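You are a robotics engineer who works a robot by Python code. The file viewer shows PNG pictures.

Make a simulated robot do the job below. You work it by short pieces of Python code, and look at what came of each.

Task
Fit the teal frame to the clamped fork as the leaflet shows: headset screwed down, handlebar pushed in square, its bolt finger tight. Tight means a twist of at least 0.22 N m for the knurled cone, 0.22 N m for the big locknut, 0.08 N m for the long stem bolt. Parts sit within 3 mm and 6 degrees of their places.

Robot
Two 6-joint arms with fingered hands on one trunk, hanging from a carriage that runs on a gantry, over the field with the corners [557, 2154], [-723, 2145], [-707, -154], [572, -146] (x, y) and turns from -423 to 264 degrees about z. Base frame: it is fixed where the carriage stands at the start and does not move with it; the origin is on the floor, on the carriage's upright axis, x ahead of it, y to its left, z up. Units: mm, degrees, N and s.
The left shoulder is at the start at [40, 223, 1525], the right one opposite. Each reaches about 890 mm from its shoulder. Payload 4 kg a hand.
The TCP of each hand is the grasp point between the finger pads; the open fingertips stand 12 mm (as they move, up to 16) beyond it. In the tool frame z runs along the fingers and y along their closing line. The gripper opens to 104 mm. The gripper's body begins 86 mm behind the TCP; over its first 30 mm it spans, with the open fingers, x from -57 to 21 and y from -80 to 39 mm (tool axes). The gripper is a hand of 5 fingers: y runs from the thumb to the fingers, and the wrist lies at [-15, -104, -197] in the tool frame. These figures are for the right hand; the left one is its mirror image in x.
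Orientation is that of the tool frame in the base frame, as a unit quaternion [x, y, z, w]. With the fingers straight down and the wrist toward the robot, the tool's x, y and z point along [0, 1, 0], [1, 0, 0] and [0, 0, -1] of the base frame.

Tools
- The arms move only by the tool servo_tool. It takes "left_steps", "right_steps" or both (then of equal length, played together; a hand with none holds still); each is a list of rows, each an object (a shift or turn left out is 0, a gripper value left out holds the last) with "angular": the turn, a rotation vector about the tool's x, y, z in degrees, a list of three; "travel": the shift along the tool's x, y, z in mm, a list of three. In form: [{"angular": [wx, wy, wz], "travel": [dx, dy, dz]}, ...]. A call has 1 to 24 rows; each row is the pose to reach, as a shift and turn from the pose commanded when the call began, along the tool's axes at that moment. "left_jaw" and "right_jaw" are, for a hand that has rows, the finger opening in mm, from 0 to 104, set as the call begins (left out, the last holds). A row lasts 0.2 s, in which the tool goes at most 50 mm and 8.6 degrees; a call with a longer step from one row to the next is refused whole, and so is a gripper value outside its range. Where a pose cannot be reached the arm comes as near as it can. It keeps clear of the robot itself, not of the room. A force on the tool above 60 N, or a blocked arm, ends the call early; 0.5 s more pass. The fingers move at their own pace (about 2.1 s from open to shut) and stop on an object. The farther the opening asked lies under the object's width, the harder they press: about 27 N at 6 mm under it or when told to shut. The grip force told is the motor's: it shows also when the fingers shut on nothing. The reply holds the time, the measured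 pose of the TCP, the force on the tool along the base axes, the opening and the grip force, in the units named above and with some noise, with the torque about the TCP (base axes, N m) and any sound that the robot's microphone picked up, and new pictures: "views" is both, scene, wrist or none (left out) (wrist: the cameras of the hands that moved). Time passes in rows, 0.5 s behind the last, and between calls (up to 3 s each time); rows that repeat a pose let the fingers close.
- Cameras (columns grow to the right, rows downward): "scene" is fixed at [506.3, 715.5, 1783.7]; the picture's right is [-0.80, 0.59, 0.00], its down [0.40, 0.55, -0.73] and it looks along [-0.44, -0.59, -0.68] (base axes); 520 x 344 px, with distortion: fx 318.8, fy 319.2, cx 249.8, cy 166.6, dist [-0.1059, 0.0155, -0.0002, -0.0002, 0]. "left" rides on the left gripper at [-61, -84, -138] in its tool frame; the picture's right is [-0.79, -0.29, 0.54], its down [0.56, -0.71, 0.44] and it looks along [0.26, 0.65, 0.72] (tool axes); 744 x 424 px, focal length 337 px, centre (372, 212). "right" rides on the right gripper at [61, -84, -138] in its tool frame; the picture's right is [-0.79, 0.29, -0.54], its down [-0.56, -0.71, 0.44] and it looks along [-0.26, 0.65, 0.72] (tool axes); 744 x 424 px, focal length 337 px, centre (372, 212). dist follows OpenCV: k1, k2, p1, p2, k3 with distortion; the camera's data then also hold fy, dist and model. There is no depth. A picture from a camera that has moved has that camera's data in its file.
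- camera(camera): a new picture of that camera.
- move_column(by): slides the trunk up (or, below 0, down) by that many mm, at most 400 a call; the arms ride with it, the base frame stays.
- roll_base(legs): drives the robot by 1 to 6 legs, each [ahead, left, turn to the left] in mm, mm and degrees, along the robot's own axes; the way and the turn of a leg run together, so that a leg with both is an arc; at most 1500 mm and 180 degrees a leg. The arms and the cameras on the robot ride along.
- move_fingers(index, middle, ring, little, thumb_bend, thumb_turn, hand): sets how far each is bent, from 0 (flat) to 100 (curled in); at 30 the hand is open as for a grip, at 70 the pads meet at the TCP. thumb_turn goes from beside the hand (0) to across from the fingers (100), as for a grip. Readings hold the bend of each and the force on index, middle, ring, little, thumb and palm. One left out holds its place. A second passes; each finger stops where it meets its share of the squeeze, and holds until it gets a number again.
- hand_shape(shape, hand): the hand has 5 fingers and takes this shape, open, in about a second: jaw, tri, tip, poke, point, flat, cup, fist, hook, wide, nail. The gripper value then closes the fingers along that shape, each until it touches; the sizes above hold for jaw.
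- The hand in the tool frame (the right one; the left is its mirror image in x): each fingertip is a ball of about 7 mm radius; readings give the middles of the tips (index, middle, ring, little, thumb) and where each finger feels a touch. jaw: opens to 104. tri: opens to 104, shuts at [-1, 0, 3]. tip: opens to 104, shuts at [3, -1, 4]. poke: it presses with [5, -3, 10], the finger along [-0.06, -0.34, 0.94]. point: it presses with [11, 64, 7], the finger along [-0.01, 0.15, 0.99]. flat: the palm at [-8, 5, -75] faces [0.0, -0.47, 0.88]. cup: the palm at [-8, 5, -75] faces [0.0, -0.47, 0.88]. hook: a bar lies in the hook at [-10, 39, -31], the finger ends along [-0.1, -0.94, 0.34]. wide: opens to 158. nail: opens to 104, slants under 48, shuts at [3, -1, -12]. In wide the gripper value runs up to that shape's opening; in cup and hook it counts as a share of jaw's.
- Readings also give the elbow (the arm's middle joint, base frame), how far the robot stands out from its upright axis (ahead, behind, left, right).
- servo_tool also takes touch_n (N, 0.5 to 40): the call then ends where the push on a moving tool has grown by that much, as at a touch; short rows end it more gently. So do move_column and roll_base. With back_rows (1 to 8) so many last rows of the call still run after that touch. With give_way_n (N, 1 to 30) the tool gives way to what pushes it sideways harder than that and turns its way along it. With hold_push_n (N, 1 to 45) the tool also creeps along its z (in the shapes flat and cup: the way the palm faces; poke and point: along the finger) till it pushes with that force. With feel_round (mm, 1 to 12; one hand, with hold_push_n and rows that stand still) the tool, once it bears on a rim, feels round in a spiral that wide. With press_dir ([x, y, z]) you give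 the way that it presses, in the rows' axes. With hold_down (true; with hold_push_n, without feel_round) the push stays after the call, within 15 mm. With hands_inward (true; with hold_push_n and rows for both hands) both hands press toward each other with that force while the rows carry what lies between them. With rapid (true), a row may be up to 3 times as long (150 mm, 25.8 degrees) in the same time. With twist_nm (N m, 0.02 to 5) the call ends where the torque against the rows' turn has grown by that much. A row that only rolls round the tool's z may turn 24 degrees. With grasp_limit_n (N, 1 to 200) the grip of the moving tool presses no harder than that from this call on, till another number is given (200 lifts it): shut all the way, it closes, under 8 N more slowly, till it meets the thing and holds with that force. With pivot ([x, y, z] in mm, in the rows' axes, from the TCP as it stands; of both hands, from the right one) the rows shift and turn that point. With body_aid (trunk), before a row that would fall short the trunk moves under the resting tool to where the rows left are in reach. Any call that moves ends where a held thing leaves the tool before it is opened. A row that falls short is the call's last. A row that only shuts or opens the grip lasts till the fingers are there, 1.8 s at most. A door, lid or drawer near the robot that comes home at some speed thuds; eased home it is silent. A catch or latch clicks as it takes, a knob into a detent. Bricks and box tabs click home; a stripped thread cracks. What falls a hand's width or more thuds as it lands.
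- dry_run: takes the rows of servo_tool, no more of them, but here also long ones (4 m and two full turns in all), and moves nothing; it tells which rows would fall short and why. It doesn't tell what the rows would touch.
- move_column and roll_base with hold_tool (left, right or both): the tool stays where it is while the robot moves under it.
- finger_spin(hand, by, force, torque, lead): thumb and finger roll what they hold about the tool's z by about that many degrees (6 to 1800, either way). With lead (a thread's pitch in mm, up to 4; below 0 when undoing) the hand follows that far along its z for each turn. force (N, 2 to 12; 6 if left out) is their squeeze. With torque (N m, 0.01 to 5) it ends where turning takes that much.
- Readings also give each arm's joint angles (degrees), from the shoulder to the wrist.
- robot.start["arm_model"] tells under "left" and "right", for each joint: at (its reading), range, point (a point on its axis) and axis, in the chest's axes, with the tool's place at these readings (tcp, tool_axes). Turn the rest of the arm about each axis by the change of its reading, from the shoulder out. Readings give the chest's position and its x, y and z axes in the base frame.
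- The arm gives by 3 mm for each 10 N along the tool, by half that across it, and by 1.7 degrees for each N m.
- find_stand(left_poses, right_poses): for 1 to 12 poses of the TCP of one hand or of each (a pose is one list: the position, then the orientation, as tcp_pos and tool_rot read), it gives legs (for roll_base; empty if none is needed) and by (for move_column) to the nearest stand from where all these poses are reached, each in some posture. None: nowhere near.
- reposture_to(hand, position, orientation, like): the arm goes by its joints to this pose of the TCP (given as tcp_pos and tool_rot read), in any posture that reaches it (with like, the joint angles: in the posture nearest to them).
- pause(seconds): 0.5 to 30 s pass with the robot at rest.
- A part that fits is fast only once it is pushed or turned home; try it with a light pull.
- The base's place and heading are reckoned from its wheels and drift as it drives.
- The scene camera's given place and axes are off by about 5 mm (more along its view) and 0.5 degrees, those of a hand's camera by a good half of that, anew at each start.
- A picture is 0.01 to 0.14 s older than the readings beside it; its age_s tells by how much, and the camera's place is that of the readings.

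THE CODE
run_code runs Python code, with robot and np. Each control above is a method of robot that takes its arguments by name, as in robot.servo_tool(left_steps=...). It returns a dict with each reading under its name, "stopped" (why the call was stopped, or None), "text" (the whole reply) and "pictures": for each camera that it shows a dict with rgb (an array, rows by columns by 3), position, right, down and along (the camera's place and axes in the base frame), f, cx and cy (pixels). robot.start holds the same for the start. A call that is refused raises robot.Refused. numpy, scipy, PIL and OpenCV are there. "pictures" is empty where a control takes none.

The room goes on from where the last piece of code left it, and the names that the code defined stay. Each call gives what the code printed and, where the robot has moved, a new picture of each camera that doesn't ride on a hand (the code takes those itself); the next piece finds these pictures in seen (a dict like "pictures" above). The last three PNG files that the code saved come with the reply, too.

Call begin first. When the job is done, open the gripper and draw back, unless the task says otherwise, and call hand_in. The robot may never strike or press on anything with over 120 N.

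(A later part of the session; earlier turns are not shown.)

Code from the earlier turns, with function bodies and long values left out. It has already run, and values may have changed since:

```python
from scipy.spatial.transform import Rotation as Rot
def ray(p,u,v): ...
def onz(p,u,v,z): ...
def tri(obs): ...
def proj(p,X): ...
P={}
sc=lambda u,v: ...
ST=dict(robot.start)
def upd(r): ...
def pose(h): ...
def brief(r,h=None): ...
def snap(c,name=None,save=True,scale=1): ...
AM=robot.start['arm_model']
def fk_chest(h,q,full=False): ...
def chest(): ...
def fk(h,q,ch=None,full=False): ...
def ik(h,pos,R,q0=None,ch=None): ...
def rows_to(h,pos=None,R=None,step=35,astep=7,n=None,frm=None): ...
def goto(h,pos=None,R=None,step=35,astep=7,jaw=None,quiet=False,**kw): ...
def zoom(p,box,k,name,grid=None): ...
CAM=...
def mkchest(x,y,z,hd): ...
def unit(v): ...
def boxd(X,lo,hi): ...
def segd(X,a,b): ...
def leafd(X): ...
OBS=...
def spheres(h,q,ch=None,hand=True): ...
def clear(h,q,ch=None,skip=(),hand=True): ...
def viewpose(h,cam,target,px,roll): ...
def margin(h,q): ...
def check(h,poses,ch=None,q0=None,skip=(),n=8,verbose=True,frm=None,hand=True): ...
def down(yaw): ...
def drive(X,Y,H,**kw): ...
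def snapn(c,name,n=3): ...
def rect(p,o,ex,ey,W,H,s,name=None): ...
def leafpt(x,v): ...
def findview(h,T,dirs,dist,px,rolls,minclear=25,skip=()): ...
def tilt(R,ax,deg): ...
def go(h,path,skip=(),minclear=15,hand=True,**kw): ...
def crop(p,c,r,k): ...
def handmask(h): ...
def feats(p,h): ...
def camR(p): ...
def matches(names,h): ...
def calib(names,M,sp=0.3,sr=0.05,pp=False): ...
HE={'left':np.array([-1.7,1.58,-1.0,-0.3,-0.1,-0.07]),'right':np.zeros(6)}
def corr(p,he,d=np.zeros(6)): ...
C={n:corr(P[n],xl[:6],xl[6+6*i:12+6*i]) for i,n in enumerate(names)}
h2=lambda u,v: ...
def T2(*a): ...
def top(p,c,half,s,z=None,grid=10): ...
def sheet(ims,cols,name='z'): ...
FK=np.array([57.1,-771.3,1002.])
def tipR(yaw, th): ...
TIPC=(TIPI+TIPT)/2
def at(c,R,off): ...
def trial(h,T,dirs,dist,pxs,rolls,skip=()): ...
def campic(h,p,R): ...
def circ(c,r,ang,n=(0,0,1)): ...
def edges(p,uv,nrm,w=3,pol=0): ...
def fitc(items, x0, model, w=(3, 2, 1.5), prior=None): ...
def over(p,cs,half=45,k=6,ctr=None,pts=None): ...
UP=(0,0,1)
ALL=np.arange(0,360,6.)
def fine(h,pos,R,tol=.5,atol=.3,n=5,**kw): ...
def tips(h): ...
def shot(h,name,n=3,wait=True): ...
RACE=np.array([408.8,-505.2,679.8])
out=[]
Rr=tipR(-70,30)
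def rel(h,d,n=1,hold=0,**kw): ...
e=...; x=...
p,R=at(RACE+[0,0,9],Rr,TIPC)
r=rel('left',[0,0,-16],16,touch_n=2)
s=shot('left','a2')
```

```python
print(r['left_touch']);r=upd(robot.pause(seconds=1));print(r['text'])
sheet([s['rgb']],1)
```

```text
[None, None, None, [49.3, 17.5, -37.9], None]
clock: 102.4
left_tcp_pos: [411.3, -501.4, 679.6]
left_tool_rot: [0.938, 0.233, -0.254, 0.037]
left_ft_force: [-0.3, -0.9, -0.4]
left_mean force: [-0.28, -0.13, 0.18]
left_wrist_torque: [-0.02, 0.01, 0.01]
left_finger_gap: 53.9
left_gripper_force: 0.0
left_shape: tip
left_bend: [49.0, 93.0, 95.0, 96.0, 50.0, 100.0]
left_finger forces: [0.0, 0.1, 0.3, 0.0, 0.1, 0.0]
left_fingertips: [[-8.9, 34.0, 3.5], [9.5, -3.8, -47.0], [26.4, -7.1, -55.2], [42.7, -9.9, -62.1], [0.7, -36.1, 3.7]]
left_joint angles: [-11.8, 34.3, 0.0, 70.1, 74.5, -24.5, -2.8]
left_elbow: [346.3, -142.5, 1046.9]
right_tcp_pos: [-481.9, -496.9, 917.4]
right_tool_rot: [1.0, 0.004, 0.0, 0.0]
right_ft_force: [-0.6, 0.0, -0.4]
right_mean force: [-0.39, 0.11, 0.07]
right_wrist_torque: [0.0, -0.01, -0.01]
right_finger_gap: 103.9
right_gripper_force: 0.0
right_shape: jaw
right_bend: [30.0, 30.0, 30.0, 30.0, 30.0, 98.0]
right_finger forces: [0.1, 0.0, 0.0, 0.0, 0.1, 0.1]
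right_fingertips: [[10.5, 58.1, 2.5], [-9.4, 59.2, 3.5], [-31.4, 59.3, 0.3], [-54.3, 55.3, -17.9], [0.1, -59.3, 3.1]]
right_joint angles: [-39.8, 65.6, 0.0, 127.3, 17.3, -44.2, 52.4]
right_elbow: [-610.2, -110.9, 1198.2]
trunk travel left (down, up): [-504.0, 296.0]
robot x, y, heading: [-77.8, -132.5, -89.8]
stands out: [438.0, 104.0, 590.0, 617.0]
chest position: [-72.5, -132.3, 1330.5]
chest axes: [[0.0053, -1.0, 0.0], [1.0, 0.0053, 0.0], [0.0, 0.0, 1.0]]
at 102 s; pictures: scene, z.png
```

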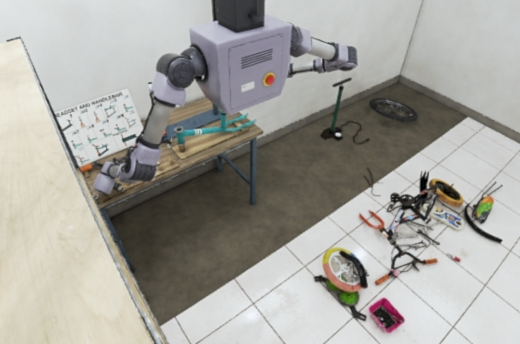

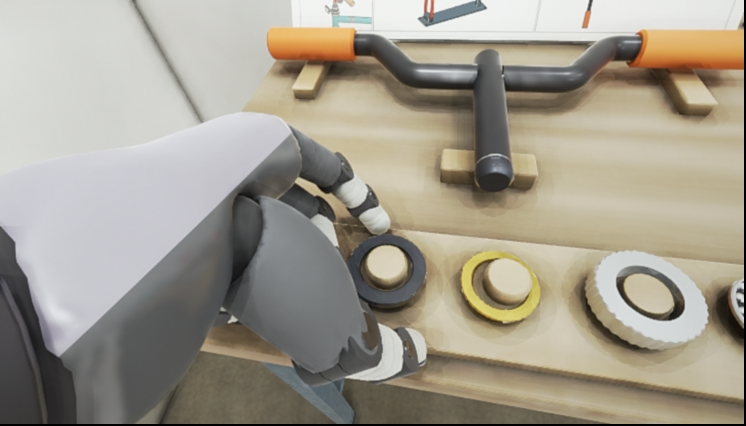

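```python
def snapn(c,name,n=3):
    rs=[robot.camera(camera=c) for _ in range(n)];ps=[r['pictures'][c] for r in rs]
    if c+'_tcp_pos' in rs[-1]: upd(rs[-1])
    sp=np.ptp([x['position'] for x in ps],axis=0).max()
    if sp>.25: print('moving during snap',sp);ps=ps[-1:]
    p=dict(ps[0]);p['rgb']=np.mean([x['rgb'].astype(float) for x in ps],0).round().astype(np.uint8)
    for k in('position','right','down','along'): p[k]=np.mean([x[k] for x in ps],0)
    P[name]=p;return p
p0,R0=pose('left');print('touch at',p0+R0@[49.3,17.5,-37.9])
print(list(robot.camera(camera='left').keys()))
s=shot('left','a3')
mod=lambda x:[(x[:3],x[3],UP),(x[:3],x[4],UP)]
for vs in (['a1'],['a3'],['a1','a3'],['a3','s8','s1','s2']):
    x,e=fitc([it for v in vs for it in [(C[v],0,np.arange(110,330,5.),1),(C[v],1,np.arange(0,180,5.),0)]],[408.8,-505.2,682,20,13.4],mod,prior=[5,5,5,.005,.005]);print(vs,x,e)
x,e=fitc([it for v in ['a3'] for it in [(C[v],0,np.arange(110,330,5.),1),(C[v],1,np.arange(0,180,5.),0)]],[408.8,-505.2,682,20,13.4],mod,prior=[5,5,.002,5,5]);print(x,e)
print(s['tips'][[0,4]])
sheet([over(s,mod(x),110,5,ctr=(420,300),pts=s['tips'][[0,4]])],1)
```

```text
touch at [ 474.27 -489.21  687.31]
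['stopped', 'text', 'taken', 'pictures']
['a1'] [ 407.74 -503.69  685.43   20.     13.4 ] 0.23633602144470903
['a3'] [ 408.73 -504.98  683.04   20.     13.4 ] 0.23878755441694005
['a1', 'a3'] [ 408.47 -504.73  683.42   20.     13.4 ] 0.3864600519288952
['a3', 's8', 's1', 's2'] [ 408.72 -505.36  682.21   20.     13.4 ] 0.4615734145759989
[ 408.94 -505.77  682.     20.02   13.78] 0.18689686990484305
[[ 418.31 -536.    679.29]
 [ 393.58 -469.72  677.81]]
at 103 s; pictures: scene, z.png
```

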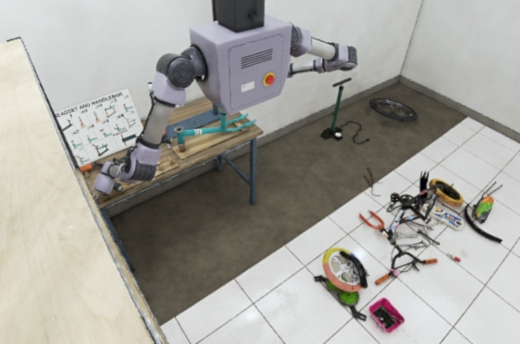

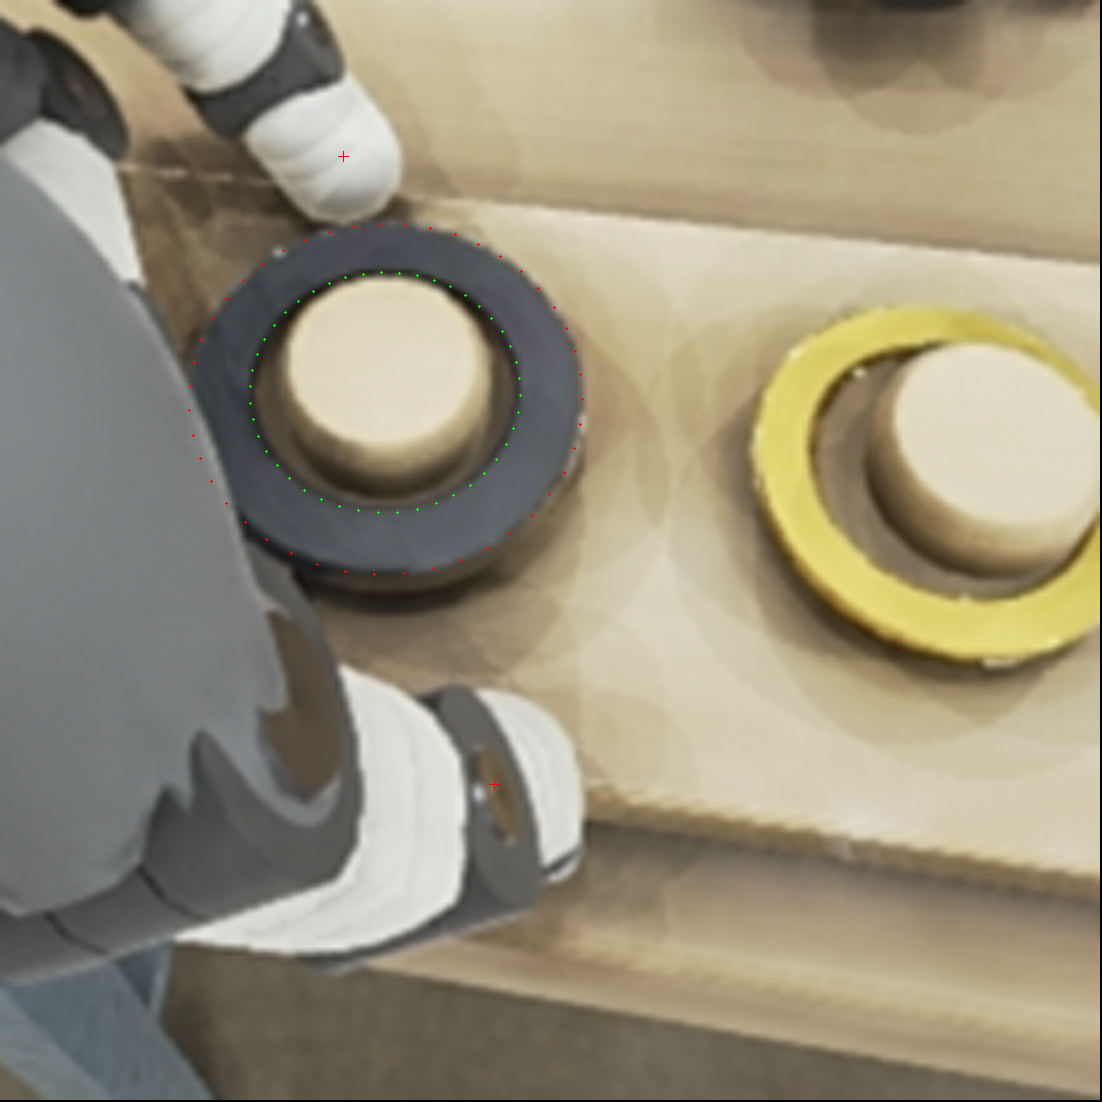

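```python
for n in ('a1','a2','a3'):
    p0,R0=C[n]['tool'];print(n,R0.T@(P[n]['position']-p0),(camR(P[n])@R0).round(4).tolist(),(C[n]['tips'][[0,4]]-p0)@R0)
print(robot.camera(camera='left')['text'],robot.camera(camera='left')['taken'])
```

```text
a1 [ -60.48  -84.56 -136.1 ] [[-0.7901, -0.2913, 0.5394], [0.5585, -0.7044, 0.4378], [0.2524, 0.6472, 0.7194]] [[ -8.9  34.    3.5]
 [  0.7 -36.1   3.7]]
a2 [ -61.27  -83.74 -139.14] [[-0.7893, -0.2901, 0.5411], [0.5578, -0.7073, 0.4344], [0.2567, 0.6446, 0.7202]] [[ -8.9  34.    3.5]
 [  0.7 -36.1   3.7]]
a3 [ -61.01  -83.94 -139.1 ] [[-0.7898, -0.2896, 0.5408], [0.5577, -0.7063, 0.4361], [0.2557, 0.6459, 0.7193]] [[ -8.9  34.    3.5]
 [  0.7 -36.1   3.7]]
taken
at 103 s; pictures: none, as the robot has not moved
```

```python
EST={}
def raw(h): return np.array(ST[h+'_tcp_pos'],float), Rot.from_quat(ST[h+'_tool_rot']).as_matrix()
def reset(h): p,R=raw(h);EST[h]=dict(p=p,R=R,v=1.,w=.05)
def fuse(h,p,R,v=.8,w=.04):
    E=EST[h];k=E['v']/(E['v']+v);E['p']=E['p']+k*(p-E['p']);E['v']*=1-k
    k=E['w']/(E['w']+w);E['R']=Rot.from_rotvec(k*Rot.from_matrix(R@E['R'].T).as_rotvec()).as_matrix()@E['R'];E['w']*=1-k
def pose(h): return EST[h]['p'].copy(),EST[h]['R'].copy()
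for h in('left','right'): reset(h)
SKIPL=('clock','left_','right_','trunk','robot x','stands','chest','left joints','right joints')
def extra(r):
    e=[l for l in r['text'].split('\n') if not any(l.startswith(s) for s in SKIPL)]
    if e: print('   >>',e)
def servo(h,rows,jaw=None,quiet=False,**kw):
    a={h+'_steps':rows}
    if jaw is not None: a[h+'_jaw']=jaw
    p0,R0=pose(h);r=upd(robot.servo_tool(**a,**kw));E=EST[h]
    d=np.array(rows[-1].get('travel',[0,0,0]),float);w=np.array(rows[-1].get('angular',[0,0,0]),float)
    Rn=R0@Rot.from_rotvec(np.radians(w)).as_matrix();pv=np.array(kw.get('pivot',[0,0,0]),float)
    pn=p0+R0@(d+pv)-Rn@pv
    pr,Rr_=raw(h)
    odd=r['stopped'] or 'out of reach' in r['text'] or any(k in kw for k in('hold_push_n','give_way_n','body_aid')) or np.linalg.norm(pr-pn)>6
    if odd:
        if r['stopped'] and 'touch_n' in kw and np.linalg.norm(w)<1e-6 and np.linalg.norm(d)>0 and 'back_rows' not in kw:
            u=unit(R0@d);E['p']=p0+u*((pr-p0)@u);E['v']+=.4
        else: reset(h)
    else:
        E['p']=pn;E['R']=Rn
        m=np.linalg.norm(d)+3*np.linalg.norm(w)
        if m>0.01:
            E['v']+=min(.3,.01+.003*m);E['w']+=min(.01,.0005+.0001*m)
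            if np.linalg.norm(r[h+'_ft_force'])<2.5+LOAD.get(h,0): fuse(h,pr,Rr_)
    if not quiet or r['stopped']: brief(r,h);print('   est',EST[h]['p'])
    extra(r);return r
LOAD={}
def goto(h,pos=None,R=None,step=35,astep=7,jaw=None,quiet=False,hold=0,**kw):
    p0,R0=pose(h);pos=p0 if pos is None else np.array(pos,float);R=R0 if R is None else R
    for it in range(12):
        rows=rows_to(h,pos,R,step,astep);last=len(rows)+hold<=24
        r=servo(h,rows+rows[-1:]*hold if last else rows[:24],jaw,quiet or not last,**kw)
        if r['stopped'] or last or len(rows)<=24 or 'out of reach' in r['text']: break
    return r
def rel(h,d,n=1,hold=0,**kw):
    p0,R0=pose(h);rows=rows_to(h,p0+np.array(d,float),R0,n=n);return servo(h,rows+rows[-1:]*hold,**kw)
def toolcam(h,p,R):
    q=campic(h,p,R);return corr(q,HE[h])
def shot(h,name,n=2,wait=True):
    if wait: upd(robot.pause(seconds=.5))
    pic=snapn(h,name,n)
    Rt=camR(pic).T@CAM[h]['A'];U,_,V=np.linalg.svd(Rt);Rt=U@V
    pt=pic['position']-Rt@CAM[h]['p']
    if EST[h].get('last') is None or np.linalg.norm(EST[h]['last']-pic['position'])>.25:
        fuse(h,pt,Rt);EST[h]['last']=pic['position'].copy()
    q=toolcam(h,*pose(h));q['rgb']=pic['rgb'];q['tool']=pose(h);q['tips']=tips(h);q['rawpic']=pic;C[name]=q
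    return q
# exact nominal mount axes from many pictures
print(CAM['left']['A'].round(4))
RACE=np.array([408.8,-505.3,680.2])
Rr=tipR(-70,26)
rel('left',[0,0,4],2)
goto('left',*at(RACE+[0,0,4],Rr,TIPC),step=2,astep=1,touch_n=3)
goto('left',*at(RACE,Rr,TIPC),step=1,touch_n=2)
s=shot('left','a4')
x,e=fitc([(s,0,np.arange(110,330,5.),1),(s,1,np.arange(0,180,5.),0)],[408.8,-505.2,682,20,13.75],mod,prior=[5,5,5,.005,.005]);print(x,e)
print(s['tips'][[0,4]],s['tips'][[0,4]].mean(0))
sheet([over(s,mod(x),110,5,ctr=(420,300),pts=s['tips'][[0,4]])],1)
```

```text
[[-0.79 -0.29  0.54]
 [ 0.56 -0.71  0.44]
 [ 0.26  0.65  0.72]]
t 103.6 stopped: None
  left [412.4, -501.3, 684.9] [0.938, 0.233, -0.255, 0.036] F [0.0, -0.6, 0.0] T [0.01, 0.01, -0.01] gap 53.9 gf 0.0 ff [0.0, 0.0, 0.0, 0.0, 0.0, 0.0] J [-12.5, 34.7, 0.0, 71.5, 73.2, -24.4, -0.8]
   est [ 411.87 -501.34  684.33]
t 104.9 stopped: None
  left [413.5, -503.6, 687.2] [0.945, 0.239, -0.221, 0.031] F [0.3, 0.2, -0.2] T [0.0, -0.01, 0.0] gap 53.9 gf 0.1 ff [0.1, 0.0, 0.0, 0.0, 0.1, 0.1] J [-13.1, 33.1, 0.0, 74.0, 58.6, -24.5, 10.1]
   est [ 413.71 -503.59  686.29]
t 106.4 stopped: None
  left [412.3, -502.8, 681.6] [0.945, 0.239, -0.221, 0.031] F [0.1, -0.4, -0.3] T [0.0, 0.03, 0.01] gap 53.9 gf 0.0 ff [0.0, 0.0, 0.0, 0.0, 0.1, 0.0] J [-12.5, 32.6, 0.0, 72.8, 59.6, -24.2, 8.3]
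   est [ 413.39 -503.35  681.69]
[ 409.1  -506.17  681.86   20.     13.75] 0.22223827554581976
[[ 420.98 -537.86  681.07]
 [ 395.91 -471.7   679.93]] [ 408.45 -504.78  680.5 ]
at 107 s; pictures: scene, z.png
```

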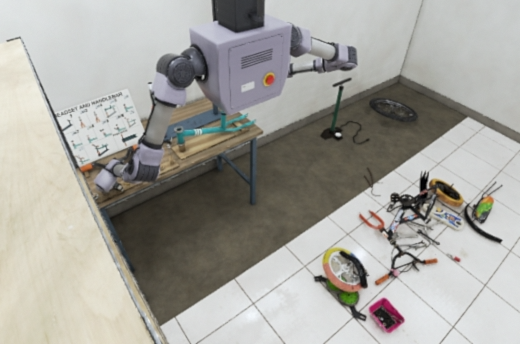

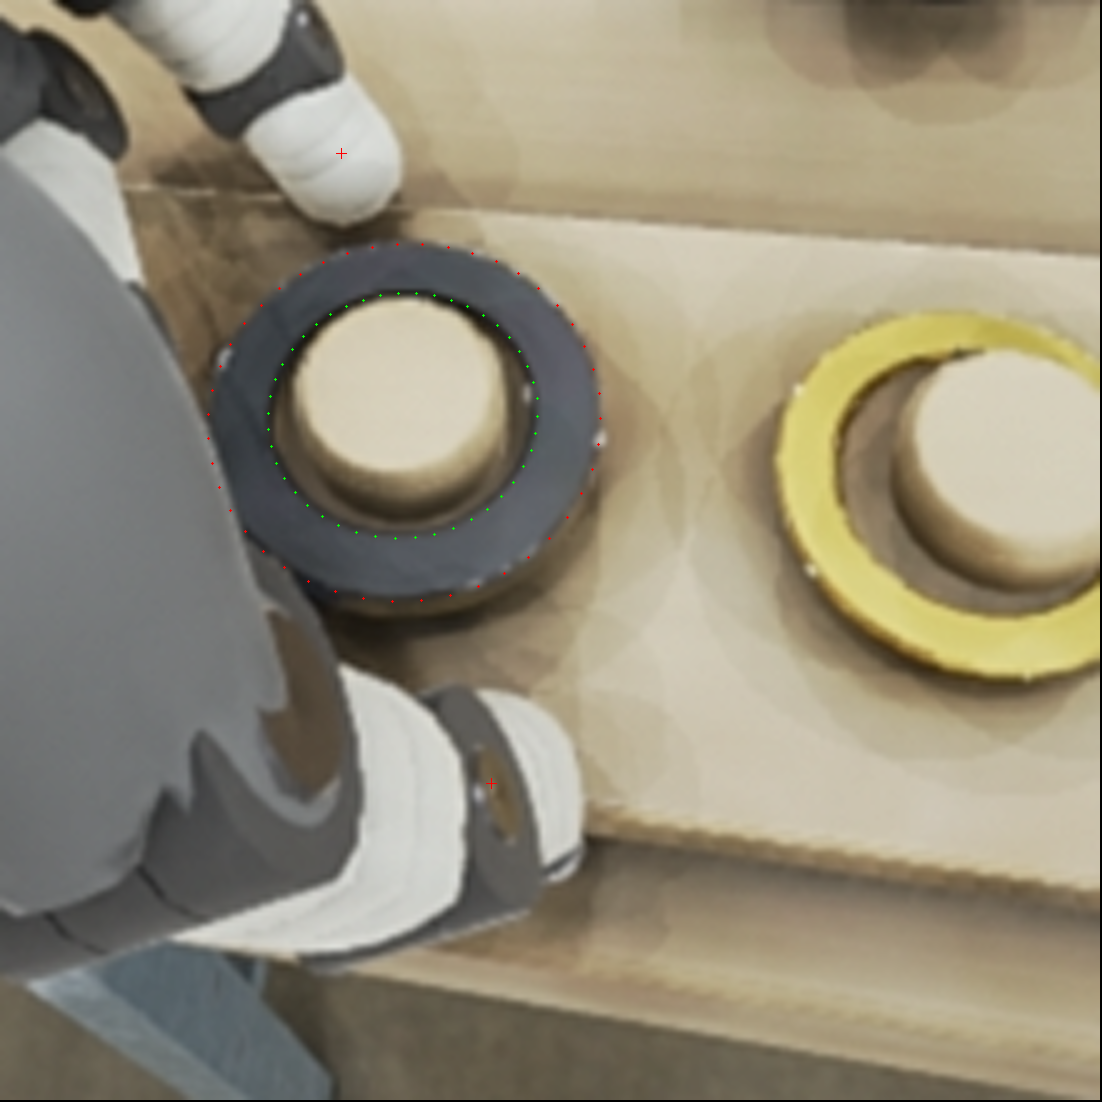

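```python
R00=Rot.from_quat([0.7075,0.7068,0,0]).as_matrix()
As=[camR(P[n])@C[n]['tool'][1] for n in('a1','a2','a3')]+[camR(P['left0'])@np.array(AM['left']['tool_axes']).T]
A=np.mean(As,0);U,_,V=np.linalg.svd(A);A=U@V
print(np.degrees(Rot.from_matrix(A@CAM['left']['A'].T).as_rotvec()));np.set_printoptions(precision=4);print(A)
Ar=camR(P['right0'])@np.array(AM['right']['tool_axes']).T;print(Ar);np.set_printoptions(precision=2)
CAM['left']['A']=A;CAM['right']['A']=A*np.array([[1,-1,-1],[-1,1,1],[-1,1,1]])
rel('left',[.5,-1,-.8],1,quiet=True)
r=servo('left',[{}]*8,jaw=25,grasp_limit_n=10)
print(r['left_fingertips'],r.get('left_touch'))
s=shot('left','a5')
sheet([over(s,mod(x),110,5,ctr=(420,300),pts=s['tips'][[0,4]])],1)
```

```text
[ 0.02 -0.08 -0.07]
[[-0.7894 -0.2898  0.5411]
 [ 0.5581 -0.706   0.436 ]
 [ 0.2557  0.6462  0.7191]]
[[-0.7881  0.2897 -0.543 ]
 [-0.5593 -0.7055  0.4352]
 [-0.257   0.6468  0.7181]]
t 109.8 stopped: None
  left [413.9, -503.0, 680.2] [0.945, 0.24, -0.221, 0.031] F [0.4, 0.3, 0.3] T [-0.01, 0.0, -0.03] gap 32.8 gf 9.5 ff [9.0, 0.1, 0.0, 0.0, 9.1, 0.1] J [-12.1, 32.6, 0.0, 72.3, 60.0, -24.3, 7.8]
   est [ 414.   -504.48  681.11]
[[-8.2, 22.5, 3.9], [10.3, -3.1, -58.6], [26.7, -3.6, -65.1], [43.0, -8.4, -69.5], [1.3, -25.7, 3.8]] [[-7.8, 18.6, 3.6], None, None, None, [-0.8, -19.6, 3.2]]
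at 110 s; pictures: scene, z.png
```

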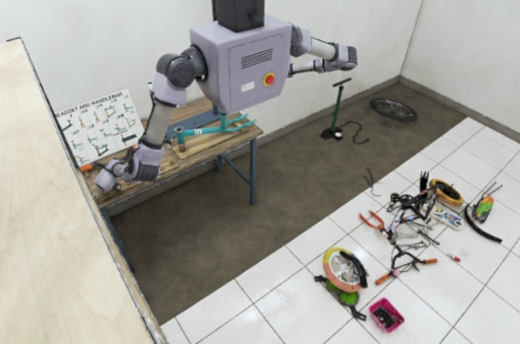

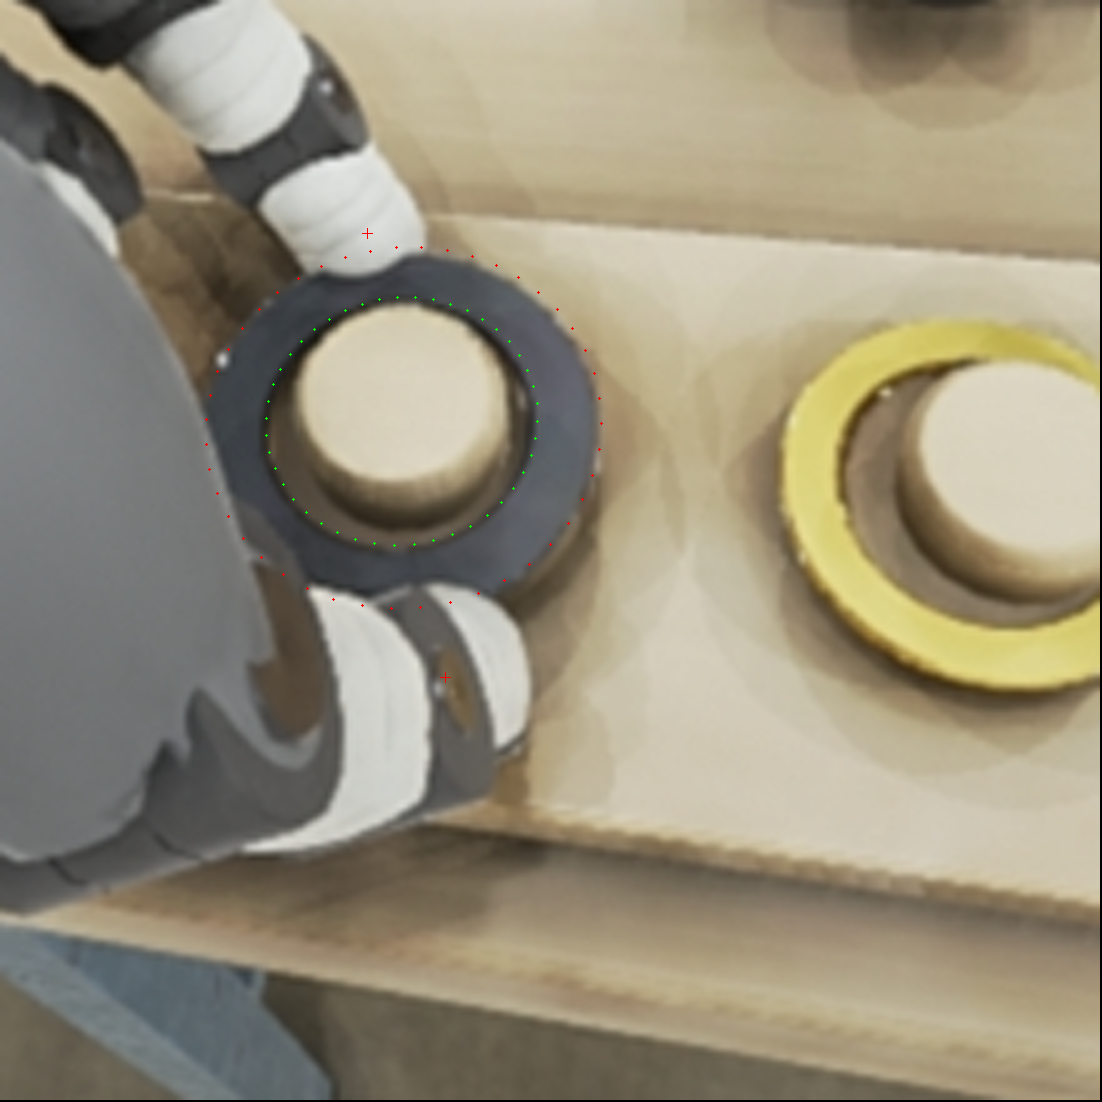

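```python
rel('left',[0,0,15],5,quiet=True)
r=rel('left',[-20,0,35],4)
print(r['left_fingertips'],r.get('left_touch'))
s=shot('left','a6')
p0,R0=pose('left');c0=p0+R0@np.array([-4.3,-.5,3.4])+[0,0,2.2]
def modn(r1,r2): return lambda x:[(x[:3],r1,(x[3],x[4],1)),(x[:3],r2,(x[3],x[4],1))]
OUT=np.r_[np.arange(130,275,4.),np.arange(315,350,4.)]
x,e=fitc([(s,0,OUT,1),(s,1,np.r_[np.arange(60,380,4.)],-1)],[*c0,0,0],modn(20,13.75),prior=[5,5,5,.3,.3]);print(x-[*c0,0,0],e,np.degrees(x[3:]))
sheet([over(s,modn(20,13.75)(x),70,8,ctr=(392,275),pts=s['tips'][[0,4]])],1)
```

```text
t 113.0 stopped: None
  left [395.2, -503.6, 730.0] [0.945, 0.238, -0.224, 0.034] F [0.8, 0.0, 0.0] T [0.03, -0.04, -0.01] gap 33.5 gf 10.2 ff [9.8, 0.0, 0.0, 0.1, 9.8, 0.0] J [-19.8, 35.2, 0.0, 86.7, 45.4, -26.0, 27.9]
   est [ 394.24 -504.13  730.62]
[[-8.2, 22.5, 3.9], [10.3, -3.1, -58.6], [26.7, -3.6, -65.1], [43.3, -6.1, -70.9], [-0.1, -23.3, 3.5]] [[-7.4, 19.0, 4.6], None, None, None, [-1.4, -19.3, 3.6]]
[ 0.5  -0.85 -1.66  0.03 -0.02] 0.27415366797450313 [ 1.59 -0.9 ]
at 113 s; pictures: scene, z.png
```

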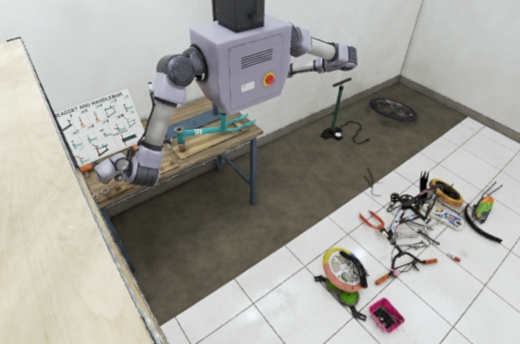

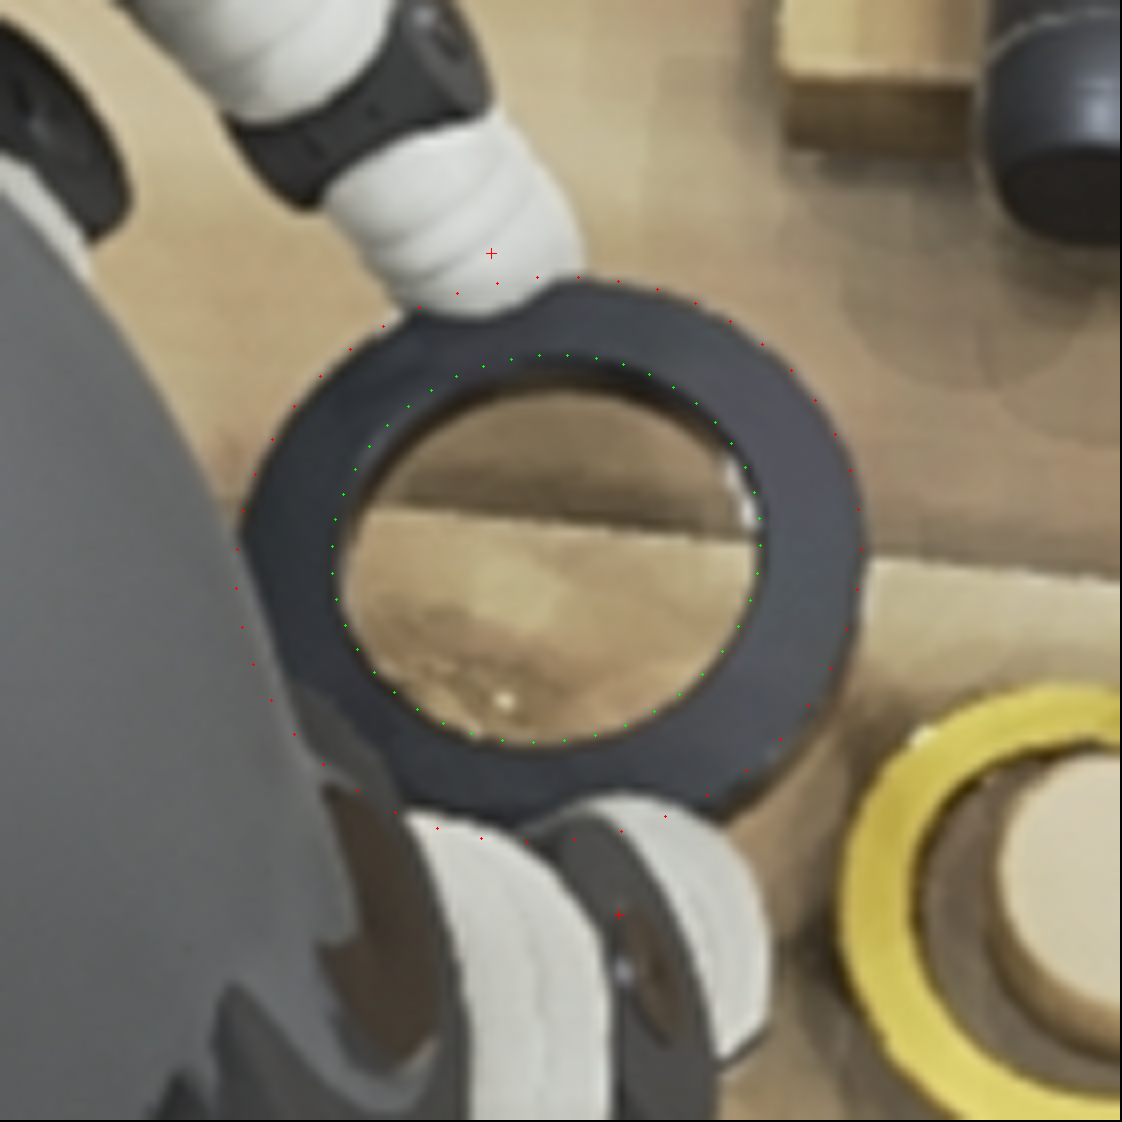

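```python
RINGC=R0.T@(x[:3]-p0);RINGN=R0.T@unit([x[3],x[4],1]);print(RINGC,RINGN)
go('left',[at([330,-540,830],Rr,RINGC),at([200,-690,1040],tipR(-85,26),RINGC)],step=25,astep=4)
res=[]
for az in (180,160,140,120):
  for el in (5,20):
    d=np.array([np.cos(np.radians(az))*np.cos(np.radians(el)),np.sin(np.radians(az))*np.cos(np.radians(el)),np.sin(np.radians(el))])
    for px in [(170,200),(250,90)]:
      for roll in range(-180,180,30):
        p,R=viewpose('right',FK+[0,0,10]+220*d,FK+[0,0,10],px,roll)
        best=None
        for q0 in ([10,10,0,80,0,-60,0],[10,10,0,80,0,50,0],[10,10,0,80,90,-60,0],[10,10,0,80,-90,-60,0]):
            q,e=ik('right',p,R,q0)
            if e<1 and (best is None or margin('right',q)>margin('right',best)): best=q
        if best is not None and margin('right',best)>5 and best[3]>30:
            c=clear('right',best)
            if c[0]>25: print(az,el,px,roll,p.round(),best.round(),c)
```

```text
[-4.51  0.46  2.85] [-0.42 -0.02 -0.91]
check left err 0.0 margin 23 dq 11 clear (2, 'bar', 'fing') q [ 20.  16.   0. 114.  28. -92.  33.]
Traceback (most recent call last):
  File "code40", line 3, in <module>
    go('left',[at([330,-540,830],Rr,RINGC),at([200,-690,1040],tipR(-85,26),RINGC)],step=25,astep=4)
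    ~~^^^^^^^^^^^^^^^^^^^^^^^^^^^^^^^^^^^^^^^^^^^^^^^^^^^^^^^^^^^^^^^^^^^^^^^^^^^^^^^^^^^^^^^^^^^^^
  File "code16", line 6, in go
    if e>1.5 or w[0]<minclear: raise RuntimeError('path not ok')
                               ^^^^^^^^^^^^^^^^^^^^^^^^^^^^^^^^^
RuntimeError: path not ok
at 113 s; pictures: none, as the robot has not moved
```

```python
def spheres(h,q,ch=None,hand=True):
    pos,R,pts=fk(h,q,ch,True)
    sx=-1 if h=='left' else 1
    Cc=[];r=[];nm=[]
    for a,b,ra,rb,n in [(pts[1],pts[3],70,75,'upper'),(pts[3],pts[5],70,62,'fore')]:
        for t in np.linspace(0,1,7): Cc.append(a+(b-a)*t);r.append(ra+(rb-ra)*t if t in(0,1) else 55);nm.append(n)
    Cc.append(pts[6]);r.append(55);nm.append('wrist')
    T=[([-15,-85,-172],50,'wrist'),([61,-84,-138],28,'cam'),([-15,-45,-125],45,'palm'),([-18,-5,-90],42,'palm')]
    for c,ra,n in T:
        Cc.append(pos+R@(np.array(c)*[sx,1,1]));r.append(ra);nm.append(n)
    if hand:
        ft=np.array(ST[h+'_fingertips'])
        for i,t in enumerate(ft):
            base=np.array([[12,25,-75],[-8,25,-75],[-28,22,-75],[-48,18,-78],[0,-55,-85]][i])*[sx,1,1]
            mid=(base+t)/2+([0,14,0] if i<4 else [0,-14,0])
            if t[2]<-35 and i<4: mid=np.array([t[0]*1.1,20,-45.])
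            for c,ra in ((t,8),(mid,13),((mid+t)/2,11)): Cc.append(pos+R@c);r.append(ra);nm.append('f%d'%i)
    return np.array(Cc),np.array(r),nm
go('left',[at([370,-505,790],Rr,RINGC),at([300,-560,880],Rr,RINGC),at([200,-690,1040],tipR(-85,26),RINGC)],step=25,astep=4)
def searchview(h,T,azs,els,dist,pxs,rolls=range(-180,180,30),minclear=25,skip=()):
  out=[]
  for az in azs:
   for el in els:
    d=np.array([np.cos(np.radians(az))*np.cos(np.radians(el)),np.sin(np.radians(az))*np.cos(np.radians(el)),np.sin(np.radians(el))])
    for px in pxs:
      for roll in rolls:
        p,R=viewpose(h,np.array(T)+dist*d,T,px,roll)
        best=None
        for q0 in ([10,10,0,80,0,-60,0],[10,10,0,80,0,50,0]):
            q,e=ik(h,p,R,q0)
            if e<1 and (best is None or margin(h,q)>margin(h,best)): best=q
        if best is not None and margin(h,best)>5 and best[3]>30:
            c=clear(h,best,skip=skip)
            if c[0]>minclear: print(len(out),az,el,px,roll,p.round(),best.round(),c);out.append((p,R,best))
  return out
V=searchview('right',FK+[0,0,10],(180,160,140),(10,25),220,[(170,200),(250,90)])
```

```text
37. -93.  72.   6.] (95, 'fork', 'f0')
9 180 10 (250, 90) -60 [ -14. -864. 1067.] [  56.   -8.    0.   44.   74.  -70. -127.] (91, 'fork', 'f0')
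10 180 25 (170, 200) -180 [  -2. -680. 1063.] [  39.   -6.    0.   59. -124.  106.  -60.] (98, 'fork', 'f0')
11 180 25 (170, 200) -150 [  16. -703. 1102.] [  44.   -8.    0.   54. -116.  104.  -28.] (106, 'fork', 'f0')
12 180 25 (170, 200) -120 [  27. -744. 1125.] [  51.   -9.    0.   43. -110.   97.   -1.] (113, 'fork', 'f0')
13 180 25 (170, 200) 90 [ -49. -750.  961.] [ 45. -10.   0.  53.  41. -85.  33.] (69, 'fork', 'f0')
14 180 25 (170, 200) 120 [ -40. -707.  982.] [ 39. -12.   0.  67.  40. -99.  67.] (69, 'fork', 'f0')
15 180 25 (170, 200) 150 [ -22. -682. 1019.] [  38.   -4.    0.   57. -130.  101.  -94.] (86, 'fork', 'f0')
16 180 25 (250, 90) -180 [  10. -689. 1099.] [  36.   -7.    0.   57. -109.   96.  -73.] (82, 'fork', 'f0')
17 180 25 (250, 90) -150 [  24. -730. 1129.] [  38.   -9.    0.   59. -108.   89.  -39.] (90, 'fork', 'f0')
18 180 25 (250, 90) -120 [  27. -781. 1137.] [  43.  -10.    0.   55. -110.   81.   -9.] (94, 'fork', 'f0')
19 180 25 (250, 90) -90 [  19. -830. 1120.] [  51.  -10.    0.   44. -113.   73.   18.] (95, 'fork', 'f0')
20 180 25 (250, 90) 150 [ -11. -671. 1055.] [  39.   -4.    0.   47. -114.  100. -110.] (75, 'fork', 'f0')
21 160 10 (170, 200) -180 [  22. -662. 1046.] [  19.  -11.    0.   76. -116.   84.  -58.] (96, 'fork', 'f0')
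22 160 10 (170, 200) -150 [  22. -686. 1088.] [  23.  -11.    0.   75. -109.   84.  -27.] (105, 'fork', 'f0')
23 160 10 (170, 200) -120 [  12. -726. 1113.] [  29.  -11.    0.   69. -101.   78.    1.] (112, 'fork', 'f0')
24 160 10 (170, 200) -90 [  -5. -772. 1115.] [ 34.  -9.   0.  61. -94.  71.  25.] (116, 'fork', 'f0')
25 160 10 (170, 200) -60 [ -23. -811. 1092.] [ 38.  -8.   0.  50. -89.  63.  47.] (116, 'fork', 'f0')
26 160 10 (170, 200) -30 [ -39. -832. 1052.] [ 41.  -6.   0.  41. -86.  56.  69.] (112, 'fork', 'f0')
27 160 10 (170, 200) 0 [ -47. -830. 1004.] [ 41.  -5.   0.  35. -87.  50.  95.] (105, 'fork', 'f4')
28 160 10 (170, 200) 30 [ -46. -806.  962.] [ 37.  -5.   0.  36. -95.  48. 127.] (92, 'fork', 'f4')
29 160 10 (170, 200) 60 [ -36. -766.  937.] [ 29. -11.   0.  68.  52. -58.  10.] (75, 'fork', 'f0')
30 160 10 (170, 200) 90 [ -20. -720.  935.] [ 23. -13.   0.  76.  45. -68.  42.] (47, 'fork', 'f0')
31 160 10 (170, 200) 120 [  -1. -682.  958.] [ 19. -17.   0.  85.  44. -80.  74.] (40, 'fork', 'f1')
32 160 10 (170, 200) 150 [  14. -660.  998.] [  18.   -9.    0.   73. -121.   79.  -90.] (75, 'fork', 'f0')
33 160 10 (250, 90) -180 [  21. -671. 1084.] [  17.  -13.    0.   71. -100.   75.  -79.] (80, 'fork', 'f0')
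34 160 10 (250, 90) -150 [  12. -711. 1117.] [  19.  -14.    0.   75. -100.   68.  -45.] (88, 'fork', 'f0')
35 160 10 (250, 90) -120 [  -4. -760. 1125.] [  23.  -14.    0.   75. -102.   61.  -11.] (93, 'fork', 'f0')
36 160 10 (250, 90) -90 [ -24. -805. 1107.] [  29.  -11.    0.   69. -106.   55.   22.] (95, 'fork', 'f0')
37 160 10 (250, 90) -60 [ -42. -833. 1067.] [  35.   -8.    0.   60. -110.   52.   52.] (91, 'fork', 'f0')
38 160 10 (250, 90) -30 [ -53. -838. 1016.] [  40.   -5.    0.   49. -112.   53.   79.] (84, 'fork', 'f0')
39 160 10 (250, 90) 0 [ -55. -818.  968.] [  43.   -4.    0.   37. -112.   55.  103.] (74, 'fork', 'f0')
40 160 10 (250, 90) 30 [ -46. -778.  935.] [  44.   -3.    0.   30. -112.   60.  126.] (58, 'fork', 'f0')
41 160 10 (250, 90) 60 [ -30. -729.  927.] [  40.   -3.    0.   32. -112.   67.  153.] (34, 'fork', 'f0')
42 160 10 (250, 90) 90 [ -10. -684.  945.] [ 30. -10.   0.  66.  60. -81.  25.] (32, 'fork', 'f0')
43 160 10 (250, 90) 120 [   8. -655.  985.] [  25.   -7.    0.   52. -106.   79. -145.] (54, 'fork', 'f0')
44 160 10 (250, 90) 150 [  19. -650. 1036.] [  20.  -10.    0.   63. -103.   79. -112.] (71, 'fork', 'f0')
45 160 25 (170, 200) -180 [  33. -665. 1063.] [  25.  -13.    0.   82. -132.   95.  -43.] (98, 'fork', 'f0')
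46 160 25 (170, 200) -150 [  42. -693. 1102.] [  29.  -14.    0.   78. -125.   91.  -12.] (106, 'fork', 'f0')
47 160 25 (170, 200) -120 [  38. -736. 1125.] [  35.  -13.    0.   71. -119.   83.   15.] (113, 'fork', 'f0')
48 160 25 (170, 200) -90 [  22. -782. 1126.] [  40.  -11.    0.   62. -113.   73.   40.] (117, 'fork', 'f0')
49 160 25 (170, 200) -60 [  -2. -818. 1106.] [  44.   -9.    0.   54. -110.   64.   64.] (117, 'fork', 'f0')
50 160 25 (170, 200) -30 [ -27. -836. 1068.] [  44.   -7.    0.   48. -111.   57.   90.] (113, 'fork', 'f0')
51 160 25 (170, 200) 0 [ -47. -831. 1024.] [  42.   -5.    0.   47. -116.   53.  120.] (106, 'fork', 'f0')
52 160 25 (170, 200) 30 [ -56. -803.  985.] [  38.   -3.    0.   52. -125.   55.  154.] (98, 'fork', 'f0')
53 160 25 (170, 200) 60 [ -52. -760.  962.] [ 30. -15.   0.  77.  29. -71.  22.] (86, 'fork', 'f0')
54 160 25 (170, 200) 90 [ -36. -715.  961.] [ 25. -18.   0.  84.  25. -82.  52.] (69, 'fork', 'f0')
55 160 25 (170, 200) 150 [  13. -660. 1019.] [  22.  -10.    0.   82. -138.   92.  -75.] (86, 'fork', 'f0')
56 160 25 (250, 90) -180 [  40. -678. 1099.] [  21.  -14.    0.   80. -119.   80.  -61.] (82, 'fork', 'f0')
57 160 25 (250, 90) -150 [  40. -721. 1129.] [  24.  -16.    0.   81. -121.   74.  -28.] (90, 'fork', 'f0')
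58 160 25 (250, 90) -120 [  25. -771. 1137.] [  29.  -16.    0.   78. -125.   67.    6.] (94, 'fork', 'f0')
59 160 25 (250, 90) -90 [   1. -814. 1120.] [  36.  -13.    0.   72. -130.   62.   38.] (95, 'fork', 'f0')
60 160 25 (250, 90) -60 [ -26. -839. 1083.] [  42.  -10.    0.   63. -133.   60.   68.] (91, 'fork', 'f0')
61 160 25 (250, 90) -30 [ -49. -840. 1037.] [  45.   -7.    0.   54. -136.   61.   96.] (85, 'fork', 'f0')
62 160 25 (250, 90) 0 [ -63. -815.  992.] [  46.   -4.    0.   47. -136.   64.  121.] (77, 'fork', 'f0')
63 160 25 (250, 90) 30 [ -62. -772.  962.] [  44.   -3.    0.   45. -135.   70.  147.] (66, 'fork', 'f0')
64 160 25 (250, 90) 60 [ -48. -722.  955.] [ 37. -13.   0.  68.  37. -86.   9.] (51, 'fork', 'f0')
65 160 25 (250, 90) 90 [ -23. -679.  971.] [ 30. -14.   0.  77.  42. -92.  39.] (50, 'fork', 'f0')
66 160 25 (250, 90) 120 [   4. -654. 1008.] [ 24. -17.   0.  87.  47. -96.  70.] (64, 'fork', 'f0')
67 160 25 (250, 90) 150 [  27. -653. 1055.] [  22.  -10.    0.   75. -119.   85.  -93.] (75, 'fork', 'f0')
68 140 10 (170, 200) -90 [  -1. -751. 1115.] [  19.  -17.    0.   82. -109.   53.   32.] (116, 'fork', 'f0')
69 140 10 (170, 200) -60 [ -32. -781. 1092.] [  21.  -14.    0.   76. -103.   44.   57.] (116, 'fork', 'f0')
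70 140 10 (170, 200) -30 [ -54. -796. 1052.] [  22.  -11.    0.   71. -100.   36.   83.] (112, 'fork', 'f0')
71 140 10 (170, 200) 0 [ -61. -791. 1004.] [  20.   -9.    0.   68. -104.   31.  113.] (104, 'fork', 'f4')
72 140 10 (170, 200) 30 [ -52. -769.  962.] [  17.   -9.    0.   68. -114.   31.  150.] (92, 'fork', 'f4')
73 140 10 (250, 90) -60 [ -57. -796. 1067.] [  21.  -14.    0.   84. -134.   39.   73.] (91, 'fork', 'f0')
74 140 10 (250, 90) -30 [ -69. -797. 1016.] [  23.   -9.    0.   78. -136.   42.  106.] (83, 'fork', 'f0')
75 140 10 (250, 90) 0 [ -64. -777.  968.] [  24.   -6.    0.   72. -134.   45.  131.] (74, 'fork', 'f0')
76 140 10 (250, 90) 30 [ -42. -742.  935.] [  22.   -6.    0.   67. -129.   49.  154.] (58, 'fork', 'f0')
77 140 25 (170, 200) -90 [  21. -769. 1126.] [  28.  -18.    0.   83. -132.   61.   54.] (117, 'fork', 'f0')
78 140 25 (170, 200) -60 [ -14. -795. 1106.] [  29.  -13.    0.   79. -131.   52.   83.] (117, 'fork', 'f0')
79 140 25 (170, 200) -30 [ -44. -804. 1068.] [  28.  -10.    0.   78. -134.   46.  115.] (113, 'fork', 'f0')
80 140 25 (170, 200) 0 [ -61. -792. 1024.] [  25.   -8.    0.   79. -141.   45.  149.] (106, 'fork', 'f0')
81 140 25 (250, 90) -60 [ -44. -807. 1083.] [  29.  -16.    0.   86. -158.   56.   90.] (91, 'fork', 'f0')
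82 140 25 (250, 90) -30 [ -66. -799. 1037.] [  31.  -11.    0.   82. -158.   60.  121.] (85, 'fork', 'f0')
83 140 25 (250, 90) 0 [ -70. -771.  992.] [  30.   -8.    0.   79. -155.   64.  148.] (76, 'fork', 'f0')
at 119 s; pictures: scene
```

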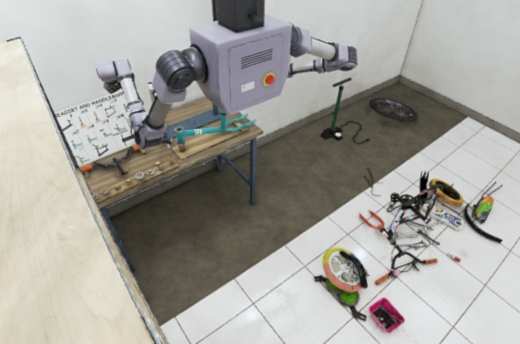

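```python
def sph(az,el): return np.array([np.cos(np.radians(az))*np.cos(np.radians(el)),np.sin(np.radians(az))*np.cos(np.radians(el)),np.sin(np.radians(el))])
r=upd(robot.hand_shape(shape='fist',hand='right'));print(r['right_fingertips'])
def rview(T,az=168,el=15,d=190,roll=55,px=(190,200)): return viewpose('right',np.array(T,float)+d*sph(az,el),T,px,roll)
VR=rview(FK+[0,0,8])
go('right',[([-380,-600,1010],down(-85)),(VR[0]+[-100,20,40],VR[1]),VR],step=25,astep=4)
s=shot('right','r1');print(proj(s,FK))
zoom(s,(0,0,744,424),2,'z')
```

```text
[[7.1, -6.3, -55.5], [-10.4, -7.3, -55.2], [-26.7, -11.4, -56.5], [-41.3, -11.1, -60.5], [22.6, 20.9, -20.0]]
check right err 0.0 margin 13 dq 19 clear (58, 'fork', 'f4') q [ 45. -10.   0.  44.  59. -59. -10.]
t 127.9 stopped: None
  right [-10.5, -793.5, 943.5] [0.852, 0.144, 0.501, -0.048] F [-1.7, 1.1, 1.3] T [-0.01, -0.02, -0.01] gap 0.0 gf 0.1 ff [0.0, 0.1, 0.0, 0.1, 0.0, 0.0] J [44.5, -10.2, 0.0, 44.7, 58.5, -59.7, -9.3]
[[201.6  209.74]]
at 128 s; pictures: scene, z.png
```

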